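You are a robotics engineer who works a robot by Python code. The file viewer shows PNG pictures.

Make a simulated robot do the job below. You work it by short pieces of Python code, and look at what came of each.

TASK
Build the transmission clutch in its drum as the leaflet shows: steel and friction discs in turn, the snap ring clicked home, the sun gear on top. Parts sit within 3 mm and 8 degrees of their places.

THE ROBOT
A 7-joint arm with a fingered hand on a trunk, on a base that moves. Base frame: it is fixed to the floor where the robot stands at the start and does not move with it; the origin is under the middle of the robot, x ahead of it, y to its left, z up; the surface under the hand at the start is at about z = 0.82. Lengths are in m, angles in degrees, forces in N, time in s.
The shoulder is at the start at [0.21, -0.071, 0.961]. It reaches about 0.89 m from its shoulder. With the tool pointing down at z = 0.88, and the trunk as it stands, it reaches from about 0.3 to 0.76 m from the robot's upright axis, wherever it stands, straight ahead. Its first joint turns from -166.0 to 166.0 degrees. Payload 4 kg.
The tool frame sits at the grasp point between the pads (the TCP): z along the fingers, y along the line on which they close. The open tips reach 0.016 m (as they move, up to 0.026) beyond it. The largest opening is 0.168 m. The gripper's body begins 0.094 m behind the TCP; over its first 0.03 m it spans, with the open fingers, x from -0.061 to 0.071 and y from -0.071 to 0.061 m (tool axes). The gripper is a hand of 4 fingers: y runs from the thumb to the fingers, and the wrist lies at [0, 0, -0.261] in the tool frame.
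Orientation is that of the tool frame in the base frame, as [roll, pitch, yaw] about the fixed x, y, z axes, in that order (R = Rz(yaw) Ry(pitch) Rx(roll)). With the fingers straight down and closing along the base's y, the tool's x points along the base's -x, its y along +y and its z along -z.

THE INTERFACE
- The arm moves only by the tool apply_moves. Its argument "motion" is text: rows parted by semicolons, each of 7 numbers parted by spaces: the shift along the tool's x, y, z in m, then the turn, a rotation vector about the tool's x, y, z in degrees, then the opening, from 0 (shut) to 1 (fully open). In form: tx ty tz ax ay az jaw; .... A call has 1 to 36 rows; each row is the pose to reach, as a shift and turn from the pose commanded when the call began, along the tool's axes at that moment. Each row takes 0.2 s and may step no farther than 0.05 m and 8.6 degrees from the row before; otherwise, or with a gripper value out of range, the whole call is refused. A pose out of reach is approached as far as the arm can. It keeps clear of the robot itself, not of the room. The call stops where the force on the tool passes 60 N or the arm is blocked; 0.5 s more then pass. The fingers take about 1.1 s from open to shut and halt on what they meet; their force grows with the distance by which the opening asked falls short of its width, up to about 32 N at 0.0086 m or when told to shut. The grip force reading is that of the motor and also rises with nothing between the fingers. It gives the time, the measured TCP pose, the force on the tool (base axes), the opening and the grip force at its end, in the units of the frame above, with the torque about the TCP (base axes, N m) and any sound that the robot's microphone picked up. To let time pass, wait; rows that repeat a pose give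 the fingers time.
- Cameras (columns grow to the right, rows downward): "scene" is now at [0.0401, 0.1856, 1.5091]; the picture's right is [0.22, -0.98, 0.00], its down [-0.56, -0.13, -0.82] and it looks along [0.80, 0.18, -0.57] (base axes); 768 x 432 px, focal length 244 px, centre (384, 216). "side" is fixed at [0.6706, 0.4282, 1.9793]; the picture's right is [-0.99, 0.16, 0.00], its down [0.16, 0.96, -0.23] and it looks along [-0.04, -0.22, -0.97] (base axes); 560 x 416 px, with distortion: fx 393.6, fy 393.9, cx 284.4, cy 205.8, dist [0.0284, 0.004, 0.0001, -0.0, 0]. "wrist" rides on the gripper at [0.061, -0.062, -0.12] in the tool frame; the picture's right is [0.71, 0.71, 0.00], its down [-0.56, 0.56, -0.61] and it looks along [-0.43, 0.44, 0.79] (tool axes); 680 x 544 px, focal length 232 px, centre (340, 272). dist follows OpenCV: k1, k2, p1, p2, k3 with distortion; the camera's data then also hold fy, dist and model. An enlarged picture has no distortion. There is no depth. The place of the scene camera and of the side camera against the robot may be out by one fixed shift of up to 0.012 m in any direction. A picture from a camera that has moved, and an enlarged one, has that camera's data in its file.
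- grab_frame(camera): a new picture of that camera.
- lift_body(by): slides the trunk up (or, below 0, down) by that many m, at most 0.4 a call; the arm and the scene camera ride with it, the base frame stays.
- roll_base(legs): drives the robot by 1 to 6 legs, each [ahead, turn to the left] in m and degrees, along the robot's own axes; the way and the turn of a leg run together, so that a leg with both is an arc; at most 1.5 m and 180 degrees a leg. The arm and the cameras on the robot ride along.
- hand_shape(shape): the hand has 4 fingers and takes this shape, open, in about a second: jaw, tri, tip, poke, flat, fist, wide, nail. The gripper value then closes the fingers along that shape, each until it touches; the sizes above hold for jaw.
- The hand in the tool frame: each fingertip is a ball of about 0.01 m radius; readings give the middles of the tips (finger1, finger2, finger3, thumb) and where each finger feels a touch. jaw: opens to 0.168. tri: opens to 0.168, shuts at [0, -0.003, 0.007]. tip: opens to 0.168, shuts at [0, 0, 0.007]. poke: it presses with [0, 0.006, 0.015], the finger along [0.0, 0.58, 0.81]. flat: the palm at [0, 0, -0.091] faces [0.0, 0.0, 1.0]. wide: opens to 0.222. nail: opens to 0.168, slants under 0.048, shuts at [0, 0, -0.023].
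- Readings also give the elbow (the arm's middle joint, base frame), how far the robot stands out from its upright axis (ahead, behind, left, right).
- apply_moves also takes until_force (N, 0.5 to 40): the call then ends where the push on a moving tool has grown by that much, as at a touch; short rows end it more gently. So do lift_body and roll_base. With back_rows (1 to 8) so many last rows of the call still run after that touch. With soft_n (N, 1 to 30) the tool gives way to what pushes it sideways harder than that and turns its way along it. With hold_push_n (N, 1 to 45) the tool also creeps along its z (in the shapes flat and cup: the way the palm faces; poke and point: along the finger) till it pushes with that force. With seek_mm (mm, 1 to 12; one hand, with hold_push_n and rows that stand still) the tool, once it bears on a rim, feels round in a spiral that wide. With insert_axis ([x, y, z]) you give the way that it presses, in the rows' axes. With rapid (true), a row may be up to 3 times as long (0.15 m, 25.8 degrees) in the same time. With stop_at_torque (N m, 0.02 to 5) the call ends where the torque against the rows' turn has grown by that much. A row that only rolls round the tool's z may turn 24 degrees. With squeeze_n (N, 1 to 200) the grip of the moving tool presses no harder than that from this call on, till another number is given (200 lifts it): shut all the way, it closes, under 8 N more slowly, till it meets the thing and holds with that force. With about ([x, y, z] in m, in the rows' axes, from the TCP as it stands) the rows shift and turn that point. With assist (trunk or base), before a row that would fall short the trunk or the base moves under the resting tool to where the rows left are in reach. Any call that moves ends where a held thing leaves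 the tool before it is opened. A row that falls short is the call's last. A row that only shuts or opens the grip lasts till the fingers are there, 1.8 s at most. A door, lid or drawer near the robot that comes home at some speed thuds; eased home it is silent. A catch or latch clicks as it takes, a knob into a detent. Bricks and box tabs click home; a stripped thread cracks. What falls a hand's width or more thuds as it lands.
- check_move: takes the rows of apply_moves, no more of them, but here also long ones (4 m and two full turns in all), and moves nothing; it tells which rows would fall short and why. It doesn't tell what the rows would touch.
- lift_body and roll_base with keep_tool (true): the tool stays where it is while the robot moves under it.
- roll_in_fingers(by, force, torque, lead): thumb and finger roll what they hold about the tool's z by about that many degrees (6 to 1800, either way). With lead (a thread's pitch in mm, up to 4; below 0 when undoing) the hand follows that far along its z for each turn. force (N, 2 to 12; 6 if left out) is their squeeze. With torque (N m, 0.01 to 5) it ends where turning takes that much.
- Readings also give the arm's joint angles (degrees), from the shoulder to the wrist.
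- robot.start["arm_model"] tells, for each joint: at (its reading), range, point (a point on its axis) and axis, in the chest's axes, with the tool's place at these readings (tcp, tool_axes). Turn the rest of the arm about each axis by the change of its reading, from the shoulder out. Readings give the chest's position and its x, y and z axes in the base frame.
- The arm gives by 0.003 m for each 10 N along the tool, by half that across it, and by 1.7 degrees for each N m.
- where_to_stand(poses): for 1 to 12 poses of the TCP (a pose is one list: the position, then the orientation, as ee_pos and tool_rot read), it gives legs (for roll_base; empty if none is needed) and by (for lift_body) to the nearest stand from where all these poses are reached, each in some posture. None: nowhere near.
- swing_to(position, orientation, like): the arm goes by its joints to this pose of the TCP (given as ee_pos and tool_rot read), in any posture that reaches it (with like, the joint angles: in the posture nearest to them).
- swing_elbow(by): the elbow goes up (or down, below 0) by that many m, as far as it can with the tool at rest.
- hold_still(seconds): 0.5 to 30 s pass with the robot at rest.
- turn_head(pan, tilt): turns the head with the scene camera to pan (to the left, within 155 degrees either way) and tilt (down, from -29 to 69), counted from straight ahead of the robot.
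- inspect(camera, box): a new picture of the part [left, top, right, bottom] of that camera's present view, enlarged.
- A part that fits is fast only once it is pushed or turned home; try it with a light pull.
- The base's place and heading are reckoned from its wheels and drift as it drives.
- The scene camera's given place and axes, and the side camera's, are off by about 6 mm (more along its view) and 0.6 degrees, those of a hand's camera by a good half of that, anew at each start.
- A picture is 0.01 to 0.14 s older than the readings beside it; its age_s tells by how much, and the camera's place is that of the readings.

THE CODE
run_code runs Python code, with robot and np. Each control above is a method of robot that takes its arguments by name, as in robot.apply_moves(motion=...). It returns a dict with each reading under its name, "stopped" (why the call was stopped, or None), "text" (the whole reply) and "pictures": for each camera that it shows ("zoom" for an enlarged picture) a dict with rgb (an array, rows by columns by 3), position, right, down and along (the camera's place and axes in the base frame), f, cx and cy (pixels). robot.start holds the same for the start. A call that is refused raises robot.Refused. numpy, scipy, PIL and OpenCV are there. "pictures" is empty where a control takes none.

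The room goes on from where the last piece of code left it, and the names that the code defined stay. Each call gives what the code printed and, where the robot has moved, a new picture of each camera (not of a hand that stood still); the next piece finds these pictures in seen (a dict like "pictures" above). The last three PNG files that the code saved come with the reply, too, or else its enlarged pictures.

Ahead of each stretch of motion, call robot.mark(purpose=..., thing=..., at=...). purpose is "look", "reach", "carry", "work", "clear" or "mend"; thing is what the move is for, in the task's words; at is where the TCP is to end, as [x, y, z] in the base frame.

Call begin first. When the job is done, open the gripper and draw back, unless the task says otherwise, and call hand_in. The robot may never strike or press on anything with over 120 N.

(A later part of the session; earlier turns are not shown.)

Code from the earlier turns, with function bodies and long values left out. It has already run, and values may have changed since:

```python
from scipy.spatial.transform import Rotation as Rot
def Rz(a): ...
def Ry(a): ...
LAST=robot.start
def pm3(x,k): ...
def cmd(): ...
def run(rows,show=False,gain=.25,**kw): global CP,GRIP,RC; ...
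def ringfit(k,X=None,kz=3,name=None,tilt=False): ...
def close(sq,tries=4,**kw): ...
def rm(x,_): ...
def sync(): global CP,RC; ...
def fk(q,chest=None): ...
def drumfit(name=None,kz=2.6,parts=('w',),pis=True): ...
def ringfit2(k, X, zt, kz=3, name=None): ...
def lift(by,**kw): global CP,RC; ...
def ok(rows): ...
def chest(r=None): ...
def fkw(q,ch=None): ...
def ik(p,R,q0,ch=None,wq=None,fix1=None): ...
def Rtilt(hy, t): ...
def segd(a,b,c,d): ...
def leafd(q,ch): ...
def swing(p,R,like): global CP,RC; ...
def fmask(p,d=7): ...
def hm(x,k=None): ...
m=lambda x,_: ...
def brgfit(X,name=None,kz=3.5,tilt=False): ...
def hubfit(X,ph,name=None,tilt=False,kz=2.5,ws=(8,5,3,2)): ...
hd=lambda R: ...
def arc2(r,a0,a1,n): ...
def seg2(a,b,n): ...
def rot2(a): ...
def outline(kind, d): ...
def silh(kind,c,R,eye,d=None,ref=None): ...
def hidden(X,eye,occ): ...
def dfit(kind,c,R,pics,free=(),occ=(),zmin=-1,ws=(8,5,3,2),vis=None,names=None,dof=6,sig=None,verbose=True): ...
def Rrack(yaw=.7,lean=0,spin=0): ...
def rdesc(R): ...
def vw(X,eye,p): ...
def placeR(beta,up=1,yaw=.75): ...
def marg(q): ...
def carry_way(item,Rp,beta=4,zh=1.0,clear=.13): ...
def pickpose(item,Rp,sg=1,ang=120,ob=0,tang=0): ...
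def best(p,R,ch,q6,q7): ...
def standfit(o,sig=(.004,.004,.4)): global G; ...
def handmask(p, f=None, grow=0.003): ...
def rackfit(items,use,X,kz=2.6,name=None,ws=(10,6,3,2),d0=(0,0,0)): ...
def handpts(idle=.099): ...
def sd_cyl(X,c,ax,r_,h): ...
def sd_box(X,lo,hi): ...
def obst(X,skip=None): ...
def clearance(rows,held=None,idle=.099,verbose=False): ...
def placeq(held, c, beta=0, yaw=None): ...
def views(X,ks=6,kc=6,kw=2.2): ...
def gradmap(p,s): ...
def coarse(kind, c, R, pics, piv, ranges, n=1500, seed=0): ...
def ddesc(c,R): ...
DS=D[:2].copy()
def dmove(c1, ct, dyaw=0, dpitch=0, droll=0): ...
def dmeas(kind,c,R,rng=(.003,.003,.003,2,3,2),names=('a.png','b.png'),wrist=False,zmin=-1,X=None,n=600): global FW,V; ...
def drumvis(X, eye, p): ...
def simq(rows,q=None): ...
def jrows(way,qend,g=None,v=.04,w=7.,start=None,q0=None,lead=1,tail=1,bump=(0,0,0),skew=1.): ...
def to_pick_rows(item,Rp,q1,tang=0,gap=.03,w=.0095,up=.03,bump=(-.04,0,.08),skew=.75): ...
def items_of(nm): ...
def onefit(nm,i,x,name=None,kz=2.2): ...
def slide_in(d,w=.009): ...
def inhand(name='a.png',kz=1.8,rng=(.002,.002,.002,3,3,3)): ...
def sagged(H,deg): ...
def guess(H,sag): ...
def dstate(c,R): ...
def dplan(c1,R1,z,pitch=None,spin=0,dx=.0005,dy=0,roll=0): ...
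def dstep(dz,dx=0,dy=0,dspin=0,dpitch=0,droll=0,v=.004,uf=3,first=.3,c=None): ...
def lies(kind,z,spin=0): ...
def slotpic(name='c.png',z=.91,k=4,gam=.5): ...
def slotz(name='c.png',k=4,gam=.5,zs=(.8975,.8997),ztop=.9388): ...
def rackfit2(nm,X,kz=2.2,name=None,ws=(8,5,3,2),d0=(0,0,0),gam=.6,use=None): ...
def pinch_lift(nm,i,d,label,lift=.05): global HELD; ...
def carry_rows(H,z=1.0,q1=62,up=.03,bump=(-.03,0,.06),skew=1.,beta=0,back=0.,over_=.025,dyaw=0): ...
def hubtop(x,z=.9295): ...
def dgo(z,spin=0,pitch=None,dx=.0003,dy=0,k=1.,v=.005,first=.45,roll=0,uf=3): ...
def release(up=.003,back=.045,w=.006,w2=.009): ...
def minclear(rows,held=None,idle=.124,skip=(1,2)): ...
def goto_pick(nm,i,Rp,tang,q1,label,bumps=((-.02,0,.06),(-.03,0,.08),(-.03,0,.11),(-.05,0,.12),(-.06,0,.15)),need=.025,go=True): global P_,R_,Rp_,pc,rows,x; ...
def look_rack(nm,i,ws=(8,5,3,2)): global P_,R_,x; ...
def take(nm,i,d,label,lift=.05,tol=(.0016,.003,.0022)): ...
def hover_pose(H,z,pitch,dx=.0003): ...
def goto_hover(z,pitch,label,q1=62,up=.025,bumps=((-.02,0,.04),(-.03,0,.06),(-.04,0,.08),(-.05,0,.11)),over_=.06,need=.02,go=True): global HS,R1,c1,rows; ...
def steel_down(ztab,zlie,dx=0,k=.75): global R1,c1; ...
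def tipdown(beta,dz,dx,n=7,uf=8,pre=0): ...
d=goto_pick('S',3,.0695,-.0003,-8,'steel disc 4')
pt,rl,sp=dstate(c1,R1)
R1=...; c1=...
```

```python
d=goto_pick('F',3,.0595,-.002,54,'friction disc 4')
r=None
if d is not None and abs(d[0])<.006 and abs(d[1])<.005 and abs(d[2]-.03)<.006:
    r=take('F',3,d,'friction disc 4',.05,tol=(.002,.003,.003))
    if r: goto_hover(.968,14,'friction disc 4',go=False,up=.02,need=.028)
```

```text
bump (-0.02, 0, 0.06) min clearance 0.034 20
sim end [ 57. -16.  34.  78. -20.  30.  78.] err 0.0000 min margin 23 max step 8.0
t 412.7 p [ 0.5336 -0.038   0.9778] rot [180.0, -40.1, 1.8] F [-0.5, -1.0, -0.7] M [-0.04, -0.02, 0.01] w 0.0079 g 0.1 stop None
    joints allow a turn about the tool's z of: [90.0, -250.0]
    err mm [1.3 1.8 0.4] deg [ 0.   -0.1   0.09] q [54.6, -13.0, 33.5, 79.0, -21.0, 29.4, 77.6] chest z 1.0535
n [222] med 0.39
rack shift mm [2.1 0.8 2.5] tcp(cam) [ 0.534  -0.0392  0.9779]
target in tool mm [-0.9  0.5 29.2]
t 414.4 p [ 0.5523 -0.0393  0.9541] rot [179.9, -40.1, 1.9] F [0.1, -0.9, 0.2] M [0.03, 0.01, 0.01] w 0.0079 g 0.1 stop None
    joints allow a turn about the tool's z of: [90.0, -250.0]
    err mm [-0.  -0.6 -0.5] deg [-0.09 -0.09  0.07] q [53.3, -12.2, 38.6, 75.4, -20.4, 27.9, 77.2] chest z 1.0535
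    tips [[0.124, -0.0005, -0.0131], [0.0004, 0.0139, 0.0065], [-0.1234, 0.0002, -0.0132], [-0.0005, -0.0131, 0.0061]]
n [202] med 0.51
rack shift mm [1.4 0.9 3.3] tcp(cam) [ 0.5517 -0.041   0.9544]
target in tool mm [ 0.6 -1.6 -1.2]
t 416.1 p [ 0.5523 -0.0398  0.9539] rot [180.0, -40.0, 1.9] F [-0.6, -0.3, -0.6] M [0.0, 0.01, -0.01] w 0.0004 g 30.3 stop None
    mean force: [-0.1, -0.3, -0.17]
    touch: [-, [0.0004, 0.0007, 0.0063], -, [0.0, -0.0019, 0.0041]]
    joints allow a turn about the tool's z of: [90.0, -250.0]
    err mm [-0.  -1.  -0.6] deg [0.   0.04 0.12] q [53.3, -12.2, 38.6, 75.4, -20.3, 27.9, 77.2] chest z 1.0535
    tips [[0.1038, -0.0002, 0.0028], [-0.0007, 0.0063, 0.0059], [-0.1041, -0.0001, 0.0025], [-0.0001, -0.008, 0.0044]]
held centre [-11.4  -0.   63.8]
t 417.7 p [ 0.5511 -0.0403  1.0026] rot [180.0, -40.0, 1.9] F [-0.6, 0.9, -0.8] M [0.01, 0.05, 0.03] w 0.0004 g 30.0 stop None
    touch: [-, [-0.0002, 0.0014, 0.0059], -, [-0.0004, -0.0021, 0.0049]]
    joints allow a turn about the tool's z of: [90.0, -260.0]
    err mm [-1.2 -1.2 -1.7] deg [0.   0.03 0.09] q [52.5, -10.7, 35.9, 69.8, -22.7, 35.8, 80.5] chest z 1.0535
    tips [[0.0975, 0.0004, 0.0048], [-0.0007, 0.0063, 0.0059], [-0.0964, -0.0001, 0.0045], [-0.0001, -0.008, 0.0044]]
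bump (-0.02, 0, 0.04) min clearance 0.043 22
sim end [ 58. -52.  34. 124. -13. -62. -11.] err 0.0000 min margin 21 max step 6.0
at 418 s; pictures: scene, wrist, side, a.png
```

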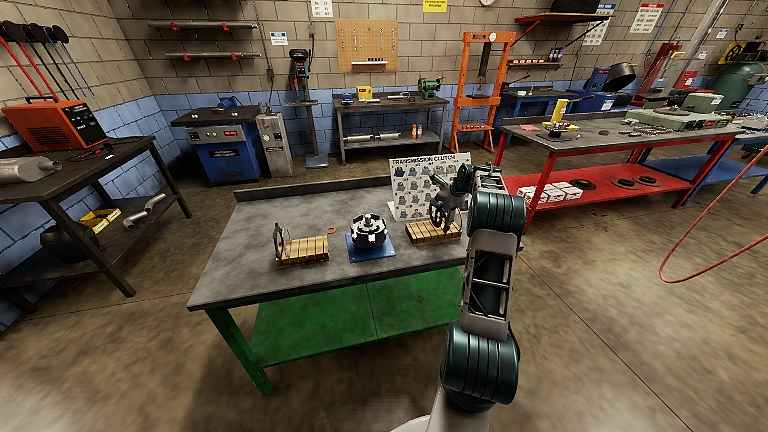

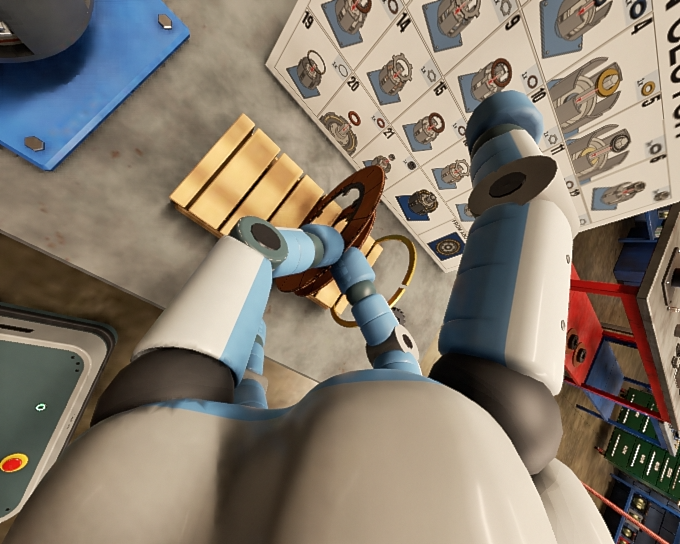

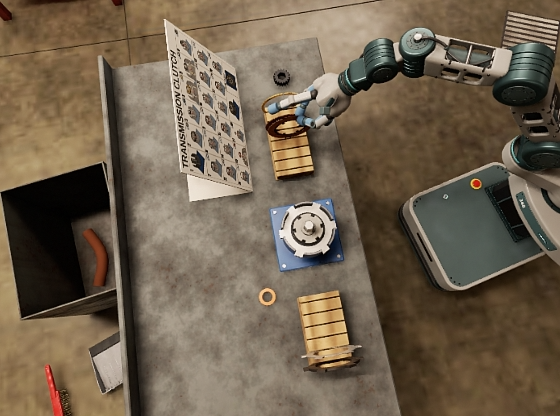

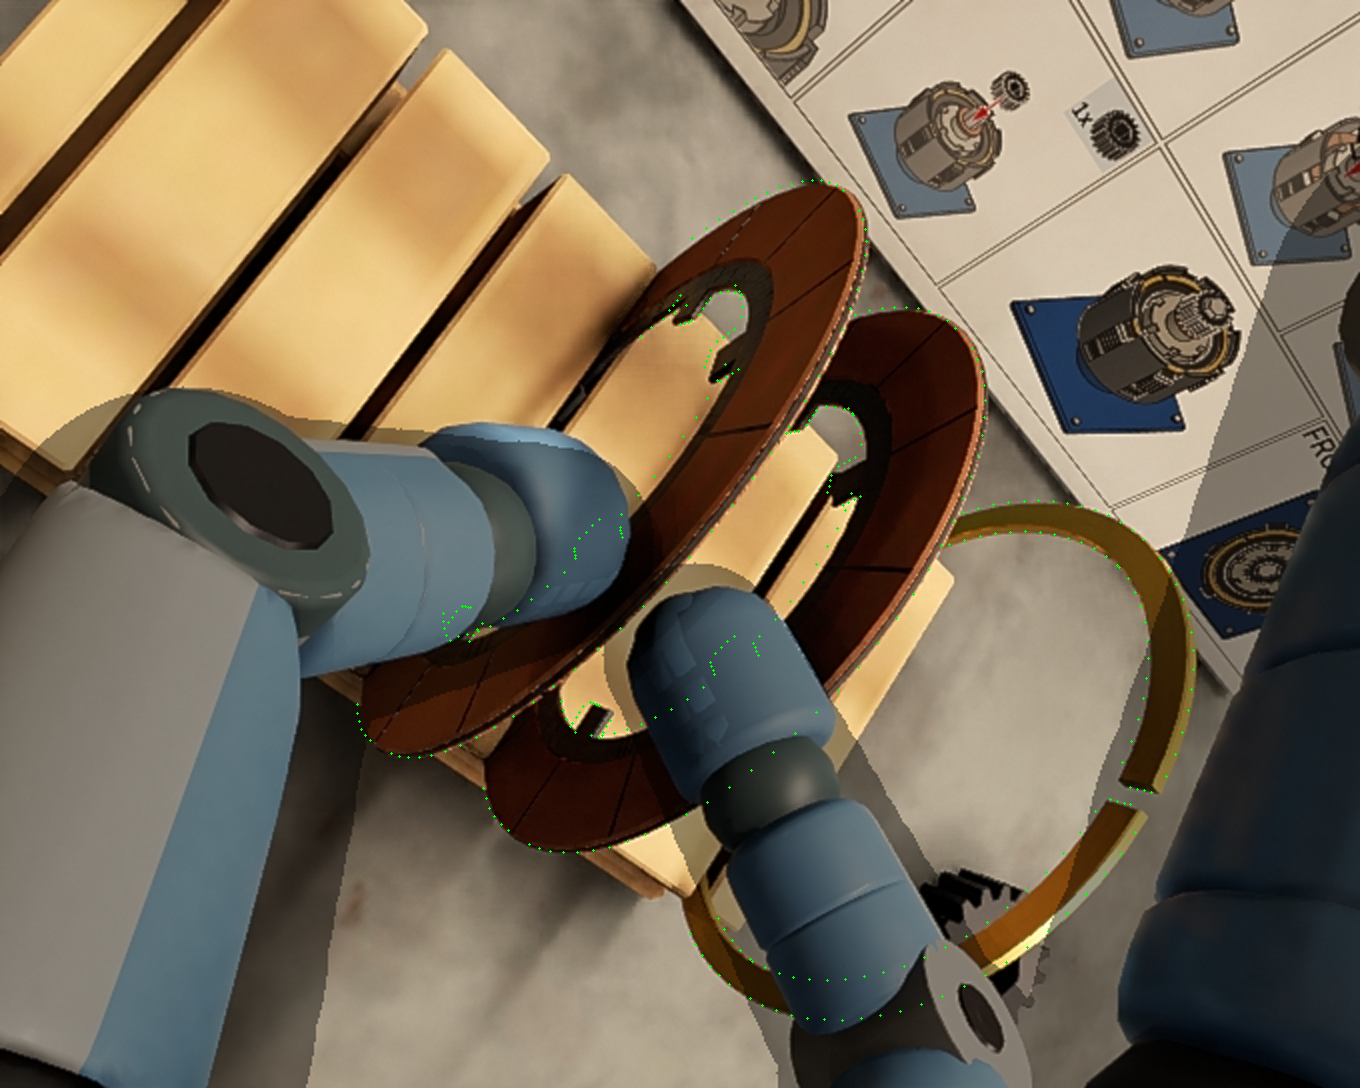

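```python
hover_pose.__defaults__=(.0003,)
goto_hover(.967,14,'friction disc 4',up=.02,need=.028)
pt,rl,sp=dstate(c1,R1)
if abs(c1[:2]-DS).max()<.007 and abs(sp)<4 and 10<pt<18 and c1[2]>.956:
    ct,Rd=dgo(.933+.0417*np.sin(np.radians(pt+.7)),spin=0,k=.8,v=.004,first=.4,dx=.0015,uf=2.5)
    c1,R1=dmeas('fric',ct,Rd,[.003,.003,.004,3,5,2],X=ct)
```

```text
bump (-0.02, 0, 0.04) min clearance 0.043 22
sim end [ 58. -52.  34. 124. -13. -62. -11.] err 0.0000 min margin 21 max step 6.0
t 422.4 p [0.5161 0.2526 0.98  ] rot [95.1, -1.3, 103.7] F [-0.2, -0.4, -1.3] M [0.01, 0.07, -0.01] w 0.0004 g 29.5 stop None
    touch: [-, [0.0004, 0.0006, 0.0048], -, [0.0, -0.0027, 0.0059]]
    joints allow a turn about the tool's z of: [240.0, -170.0]
    err mm [-0.8  0.7  0.8] deg [ 0.13  0.06 -0.06] q [56.9, -50.0, 32.9, 124.9, -13.8, -62.1, -11.6] chest z 1.0534
n [208, 103] med 0.4
fric centre-drum mm [-1.1  1.9] z 0.9660 pitch(far down) 15.6 roll(left down) 0.8 spin 0.7
   lower ball [0.5187 0.2533 0.9768] off slot middle mm 0.1 in-hand centre [-12.5 -12.7  62.8]
t 424.0 p [0.5196 0.2509 0.9578] rot [95.3, -1.2, 103.3] F [-0.3, -0.4, -1.7] M [0.0, 0.07, 0.0] w 0.0004 g 29.9 stop None
    touch: [-, [0.0003, 0.0009, 0.0057], -, [0.0, -0.0023, 0.0059]]
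    joints allow a turn about the tool's z of: [250.0, -170.0]
    err mm [ 0.8 -0.2 -0.3] deg [-0.05  0.22  0.11] q [57.2, -50.2, 37.9, 122.8, -14.3, -64.9, -12.2] chest z 1.0533
n [209, 102] med 0.32
fric centre-drum mm [ 2.8 -0.8] z 0.9429 pitch(far down) 16.9 roll(left down) 0.5 spin 0.2
   lower ball [0.5228 0.2518 0.953 ] off slot middle mm -2.2 in-hand centre [-13.1 -11.9  62.5]
at 424 s; pictures: scene, wrist, side, a.png, b.png
```

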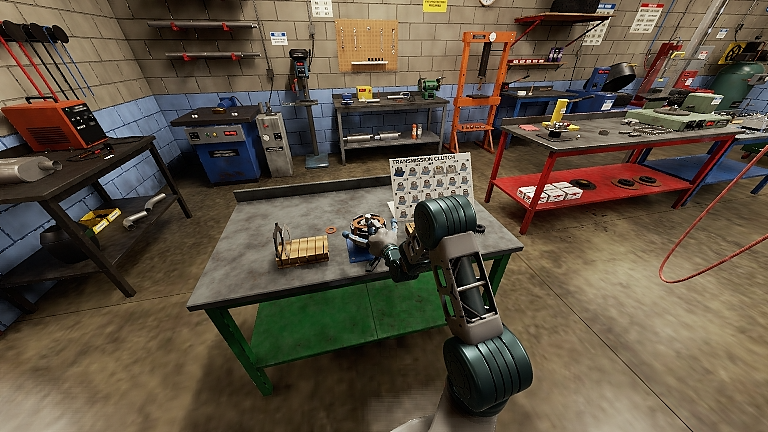

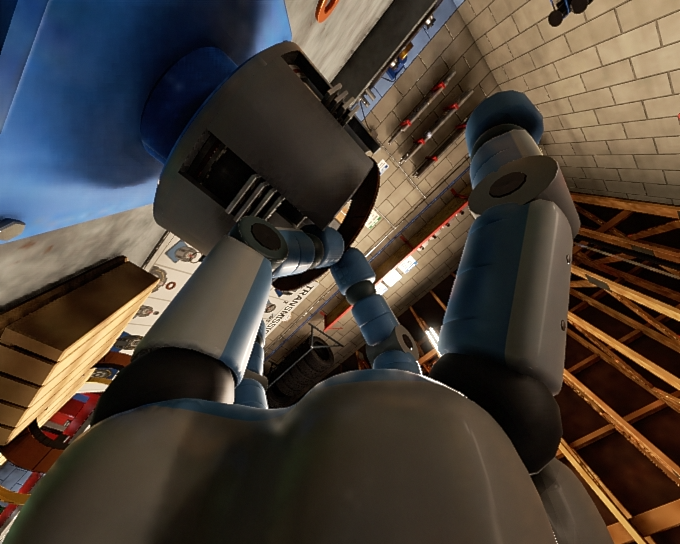

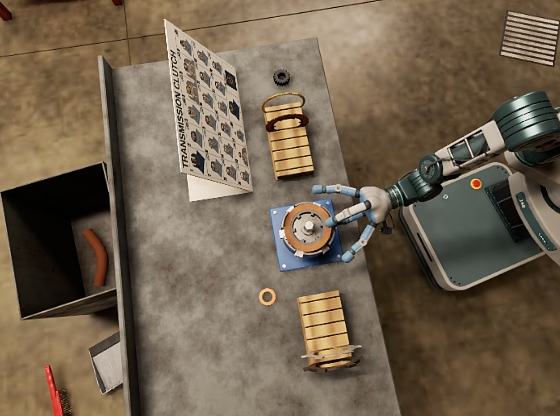

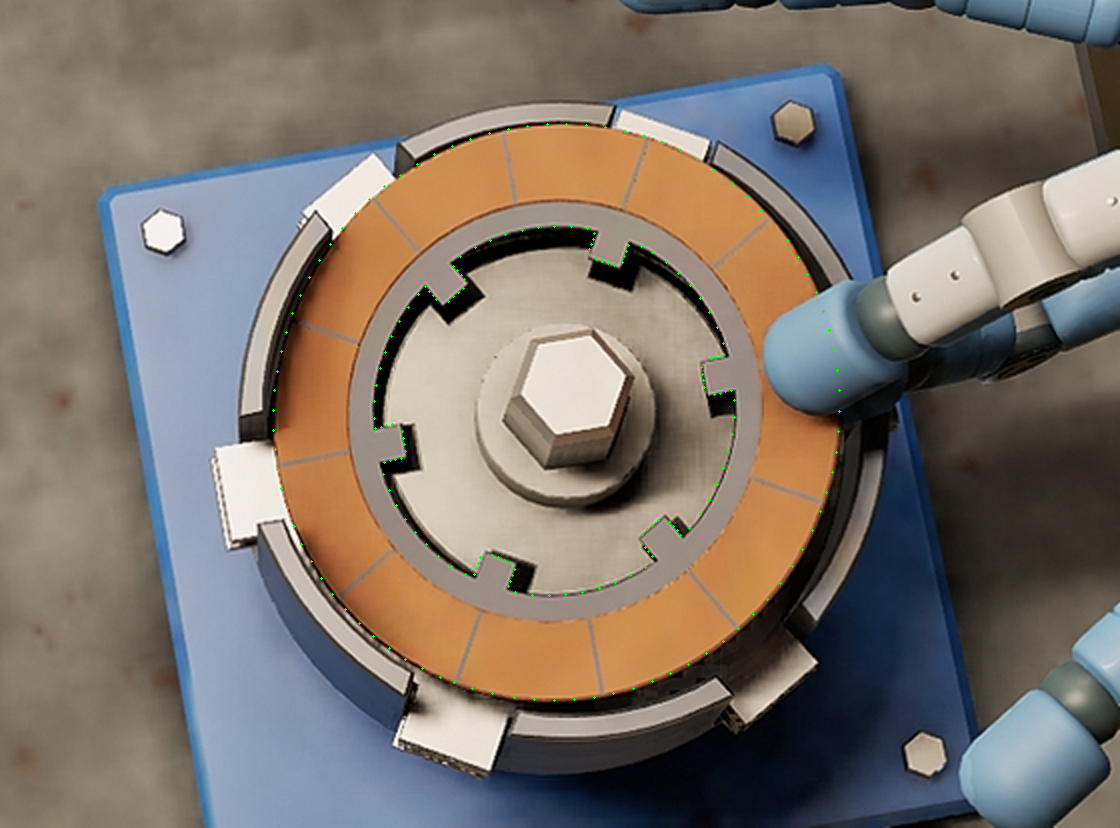

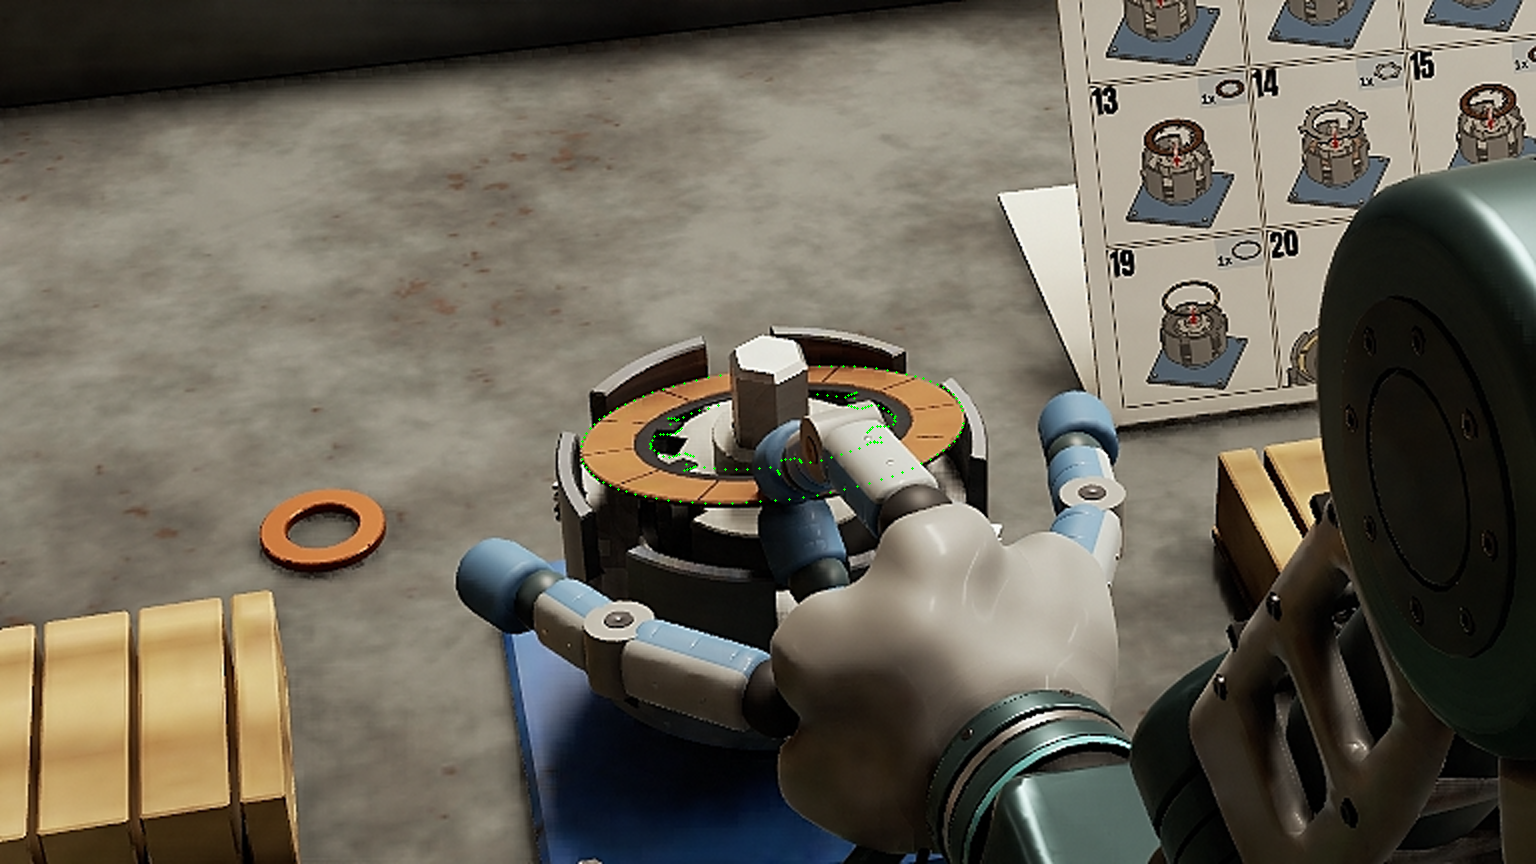

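```python
def tipdown(beta,dz,dx,n=7,uf=8,pre=(0,0,0)):
    p0,R0=cmd();pre=np.array(pre,float);piv=p0+R0@np.array([0,0,.0055]);ax=Rz(6)@np.array([0,1.,0]);rows=[(p0+pre*[a,a,s],R0,0.) for a,s in ((.9,.3),(1,.62),(1,.9))]
    for i in range(1,n+1):
        s=i/n;Q=Rot.from_rotvec(ax*np.radians(beta*s)).as_matrix();rows.append((piv+pre+[dx*min(1,1.3*s),0,dz*s]+Q@(p0-piv),Q@R0,0.))
    simq(rows)
    if ok(rows): return run(rows,until_force=uf,show=True)
r=tipdown(12,-.0115,-.0028,n=6,pre=(-.0007,.0005,-.0075))
ct=np.r_[DS,.9295];c1,R1=dmeas('fric',ct,Ry(-4.5)@R1,[.002,.002,.004,2,4,2],X=ct)
```

```text
sim end [ 52. -45.  30. 125. -10. -48.  -7.] err 0.0000 min margin 22 max step 3.0
t 426.3 p [0.5164 0.2522 0.9392] rot [107.0, -2.4, 102.9] F [2.1, 0.5, -1.5] M [0.04, -0.1, 0.02] w 0.0004 g 30.3 stop None
    touch: [-, [0.0007, 0.0009, 0.0047], -, [0.0003, -0.0022, 0.0055]]
    joints allow a turn about the tool's z of: [220.0, -170.0]
    err mm [ 0.7  0.6 -0.9] deg [-0.07 -0.09  0.06] q [52.3, -44.5, 30.4, 125.5, -10.3, -48.4, -7.3] chest z 1.0534
    tips [[0.0975, 0.0004, 0.0048], [-0.0002, 0.0059, 0.0058], [-0.0964, -0.0001, 0.0045], [0.0004, -0.0068, 0.0052]]
n [172, 68] med 0.35
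fric centre-drum mm [0.3 0.1] z 0.9279 pitch(far down) 12.2 roll(left down) 0.9 spin 0.5
   lower ball [0.5183 0.2524 0.934 ] off slot middle mm -0.8 in-hand centre [-13.    5.1  63.4]
at 426 s; pictures: scene, wrist, side, a.png, b.png
```

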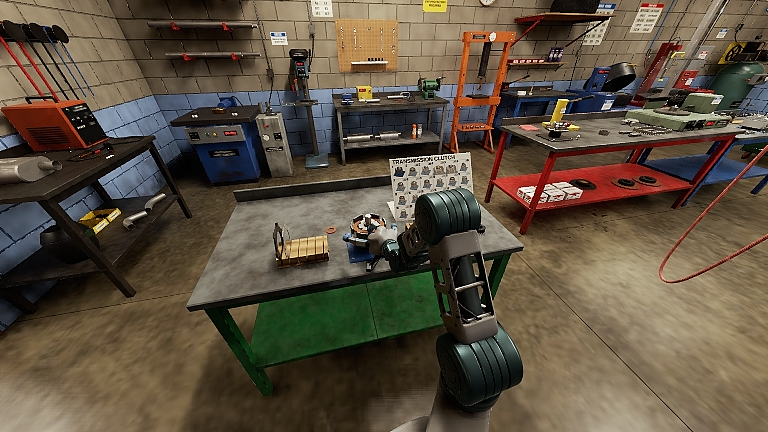

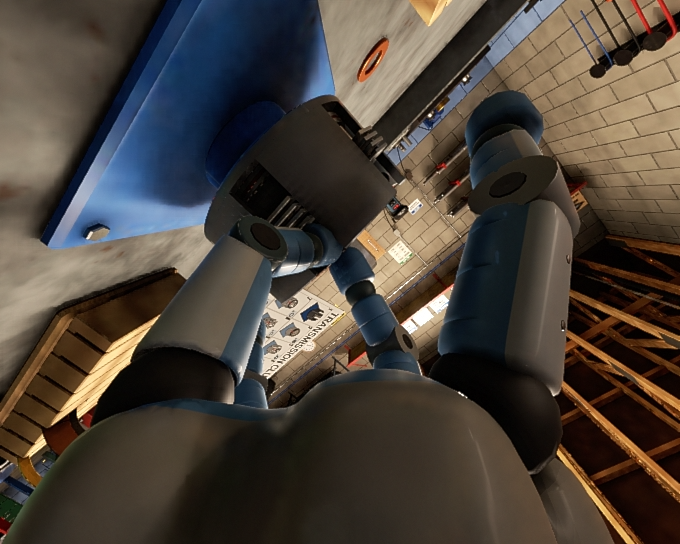

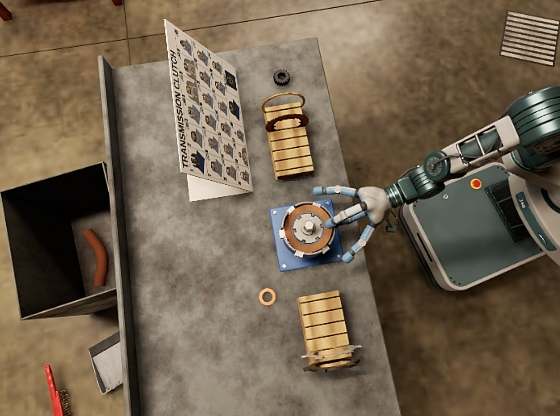

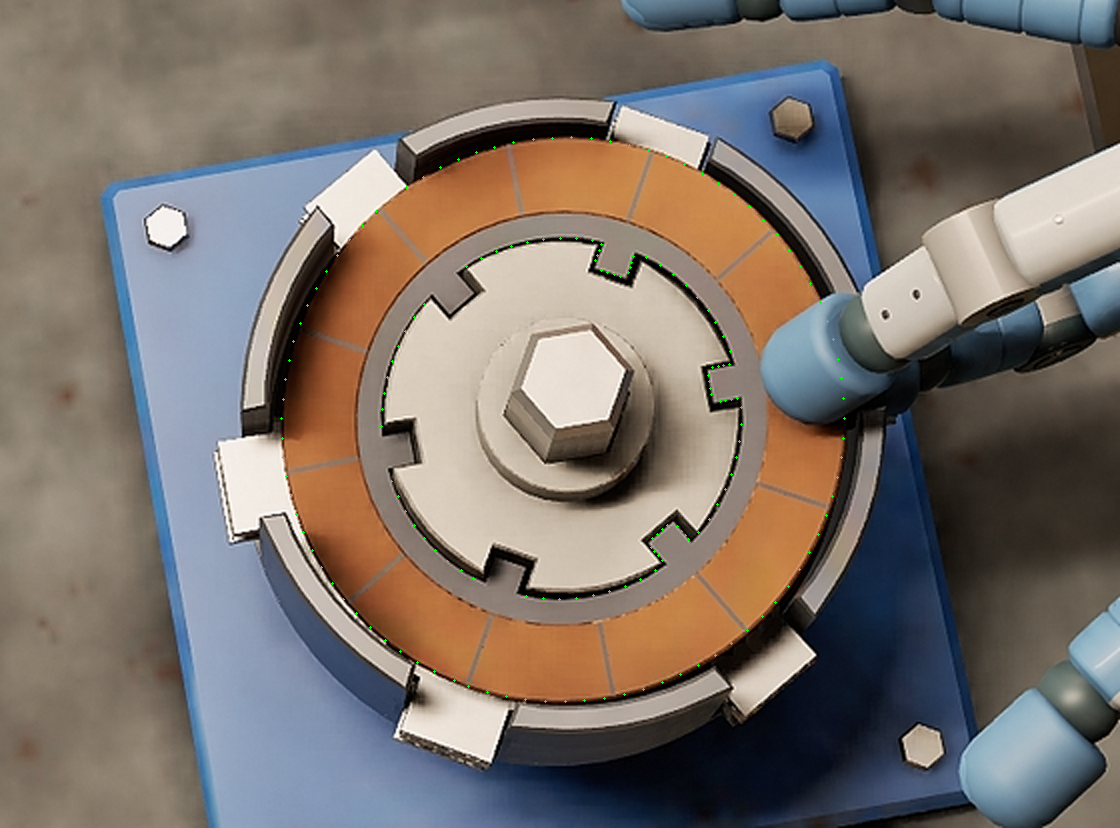

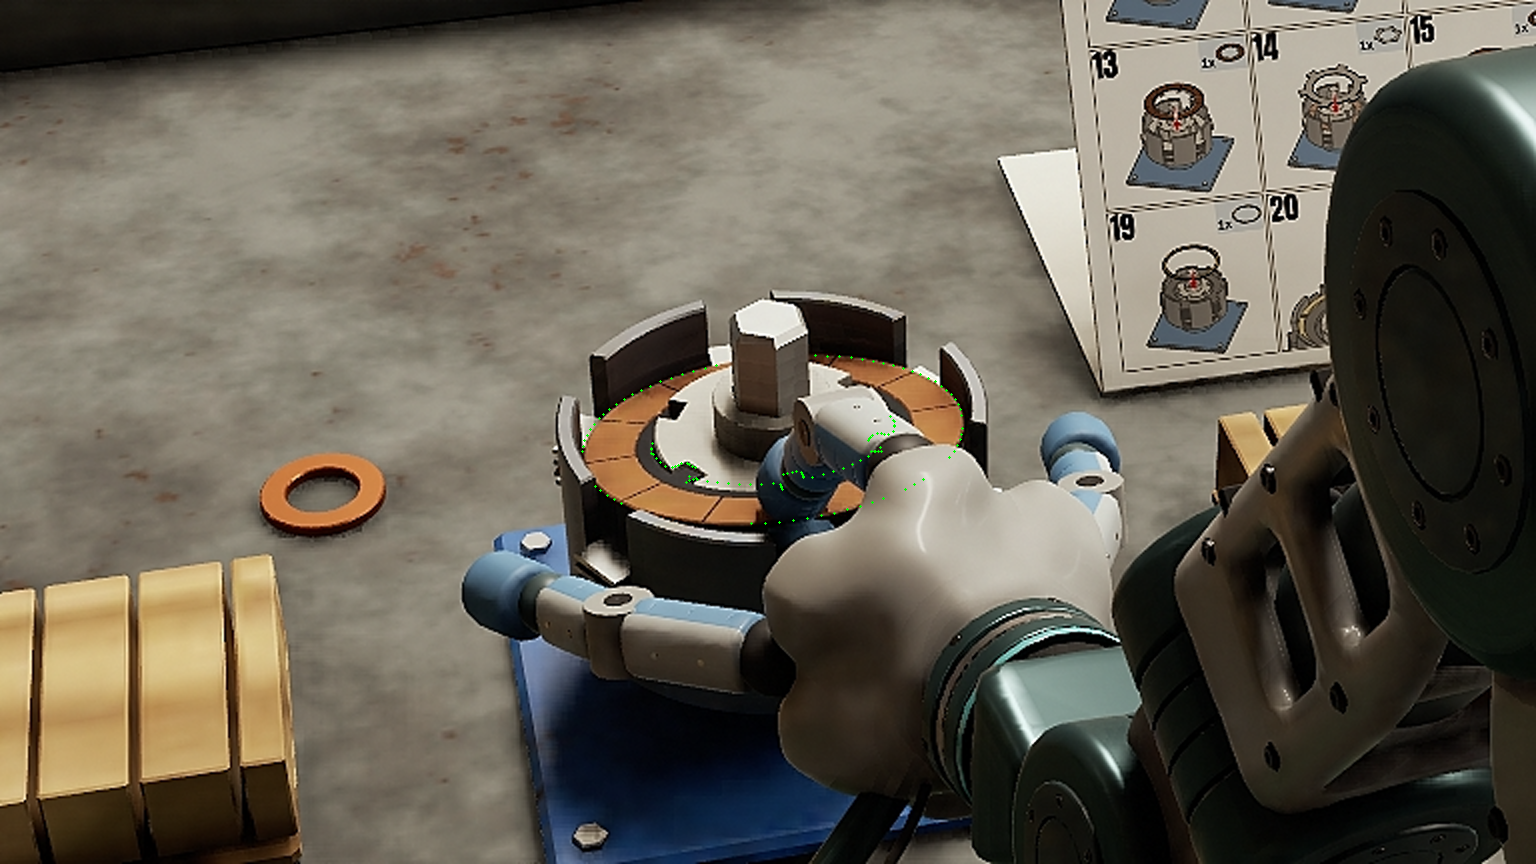

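```python
r=release(up=.002)
c1,R1=lies('fric',.9152);slotpic()
```

```text
t 428.9 p [0.4708 0.2455 0.9419] rot [107.0, -2.4, 102.9] F [-0.6, 0.2, 0.5] M [-0.02, 0.02, -0.02] w 0.009 g 0.0 stop None
    joints allow a turn about the tool's z of: [230.0, -170.0]
    err mm [-0.5 -0.2  0. ] deg [-0.06 -0.06  0.05] q [54.5, -47.3, 25.0, 135.7, -10.4, -53.0, -7.8] chest z 1.0533
    tips [[0.1228, -0.0001, -0.0123], [0.0, 0.0141, 0.0072], [-0.1235, 0.0002, -0.0132], [-0.0003, -0.0143, 0.007]]
n [99, 51] med 0.25
fric centre-drum mm [-0.1  0.4] z 0.9146 pitch(far down) 0.4 roll(left down) -0.0 spin 0.8
   lower ball [0.4704 0.2449 0.9301] off slot middle mm 2.6 in-hand centre [-16.2   2.9 113.8]
at 429 s; pictures: scene, wrist, side, a.png, b.png, c.png
```

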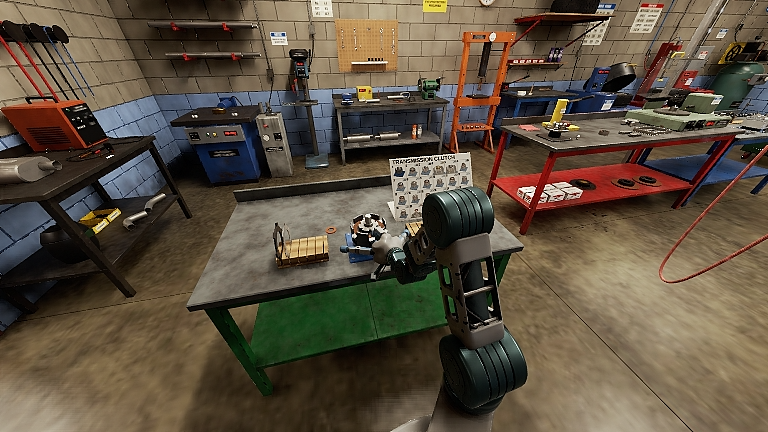

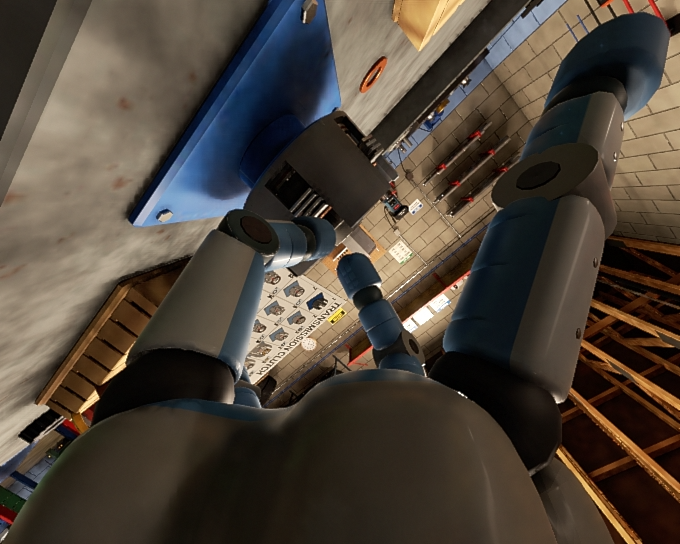

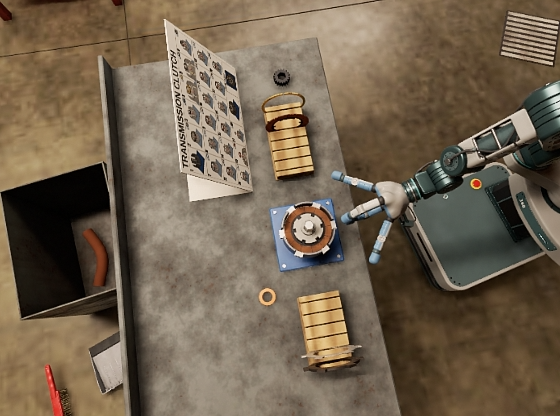

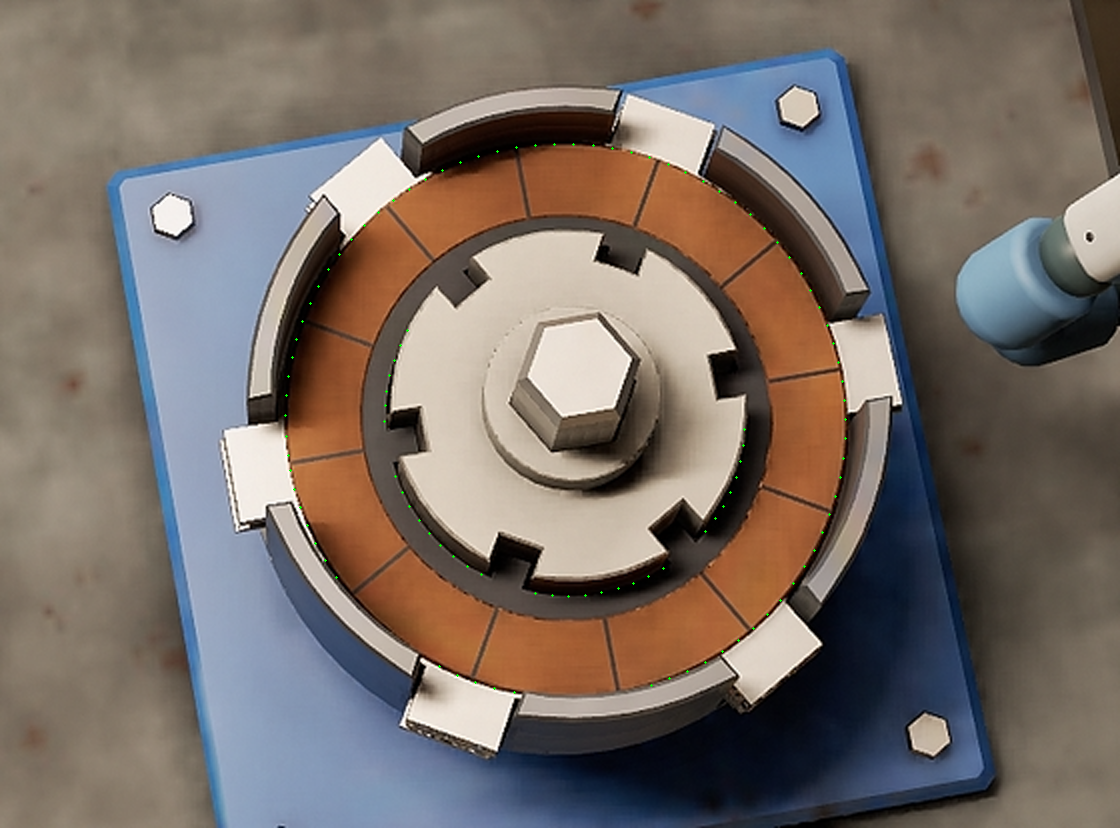

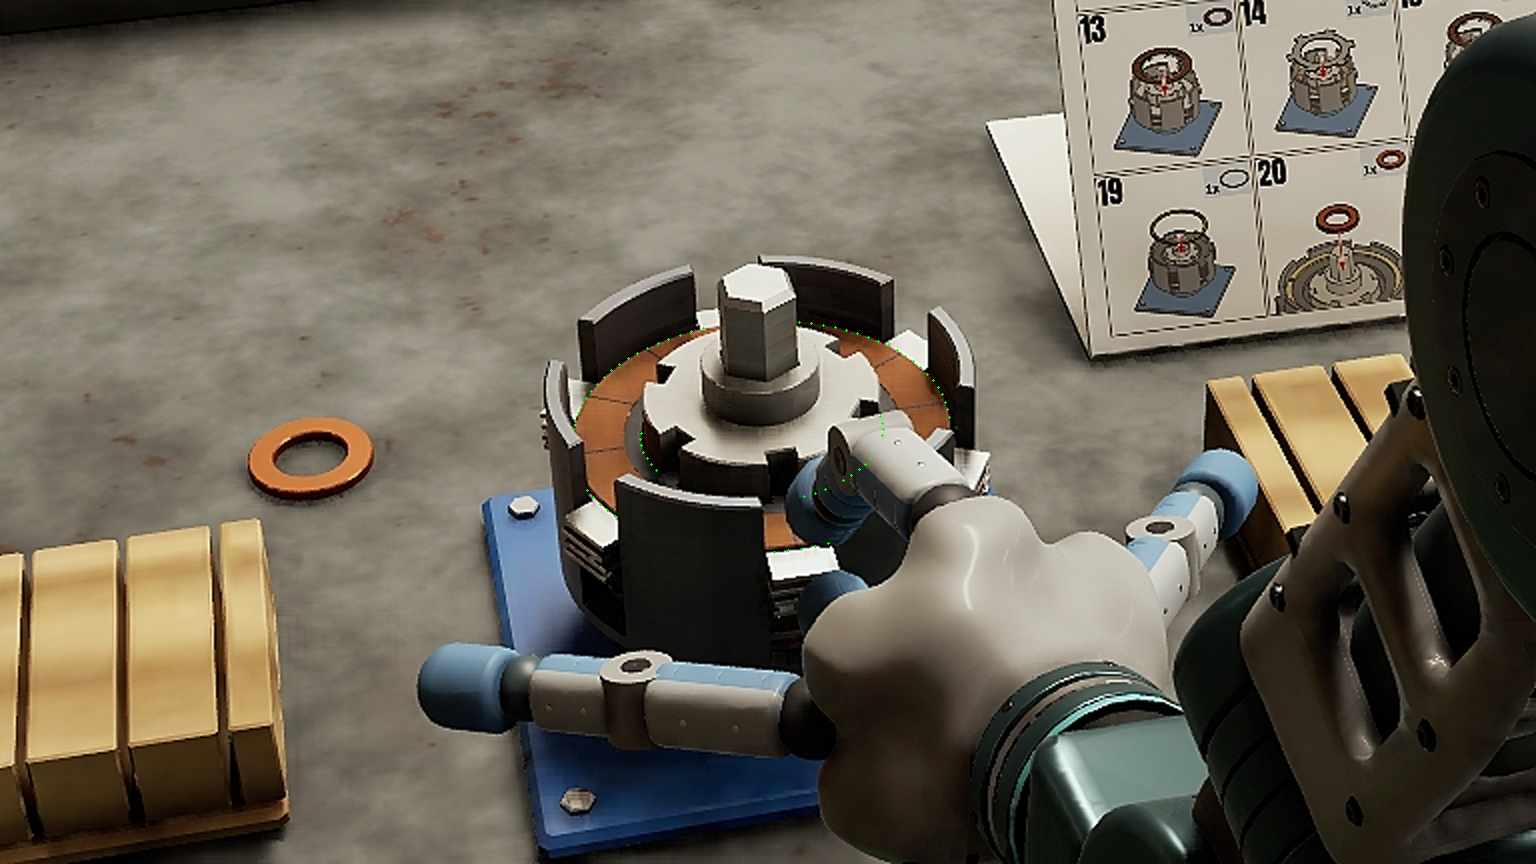

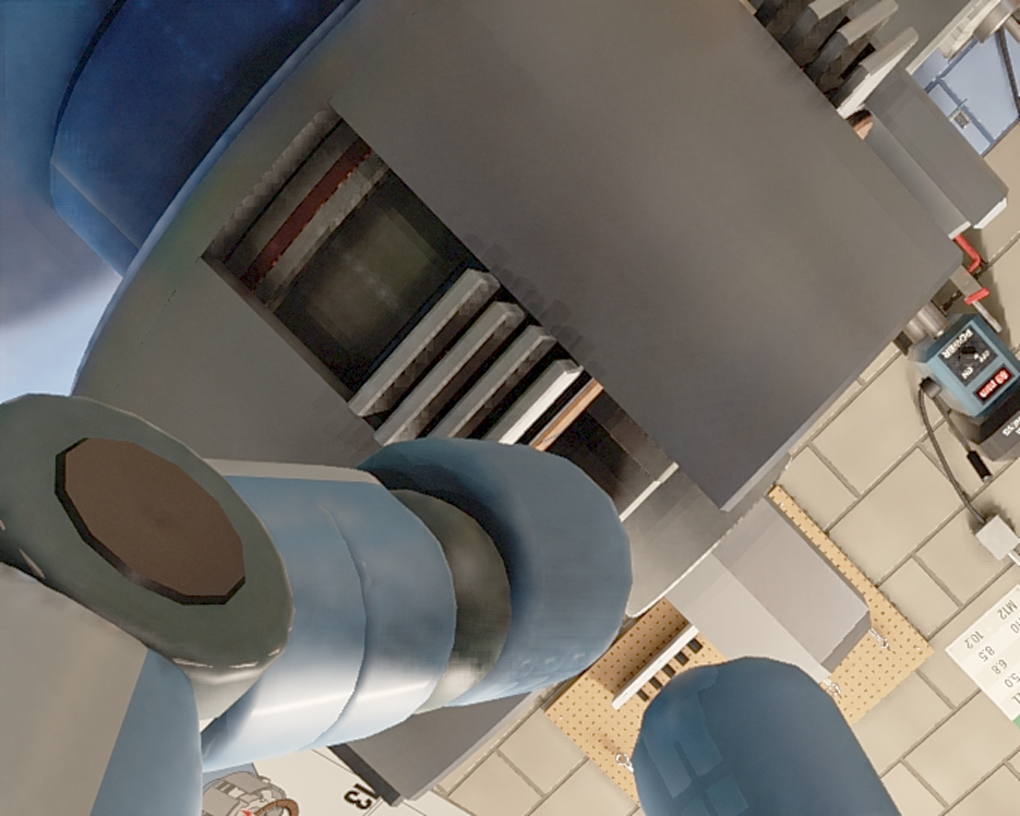

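```python
_d=to_pick_rows.__defaults__;print(_d)
to_pick_rows.__defaults__=(_d[0],_d[1],.006)+_d[3:]
d=goto_pick('S',4,.0705,0,-10,'steel disc 5')
to_pick_rows.__defaults__=_d;print(LAST['fingertips'])
```

```text
(0, 0.03, 0.0095, 0.03, (-0.04, 0, 0.08), 0.75)
bump (-0.02, 0, 0.06) min clearance 0.025 18
sim end [ -2. -25.  32.  77.  30.  34. 105.] err 0.0000 min margin 10 max step 11.0
t 433.0 p [0.5172 0.5669 0.997 ] rot [-180.0, -40.1, 1.6] F [0.4, -0.4, 0.4] M [-0.04, -0.02, 0.01] w 0.0066 g 0.0 stop None
    joints allow a turn about the tool's z of: [60.0, -270.0]
    err mm [-0.8  0.   1.1] deg [ 0.   -0.1  -0.06] q [-3.8, -23.5, 31.8, 77.9, 29.8, 33.8, 105.0] chest z 1.0532
n [182] med 0.56
rack shift mm [ 15.5  -2.  -11.8] tcp(cam) [0.5187 0.5679 0.9984]
target in tool mm [-2.   0.9 50.9]
[[0.1241, -0.0005, -0.0126], [0.0005, 0.0115, 0.0065], [-0.1235, 0.0002, -0.0132], [0.0001, -0.0125, 0.0071]]
at 433 s; pictures: scene, wrist, side, a.png
```

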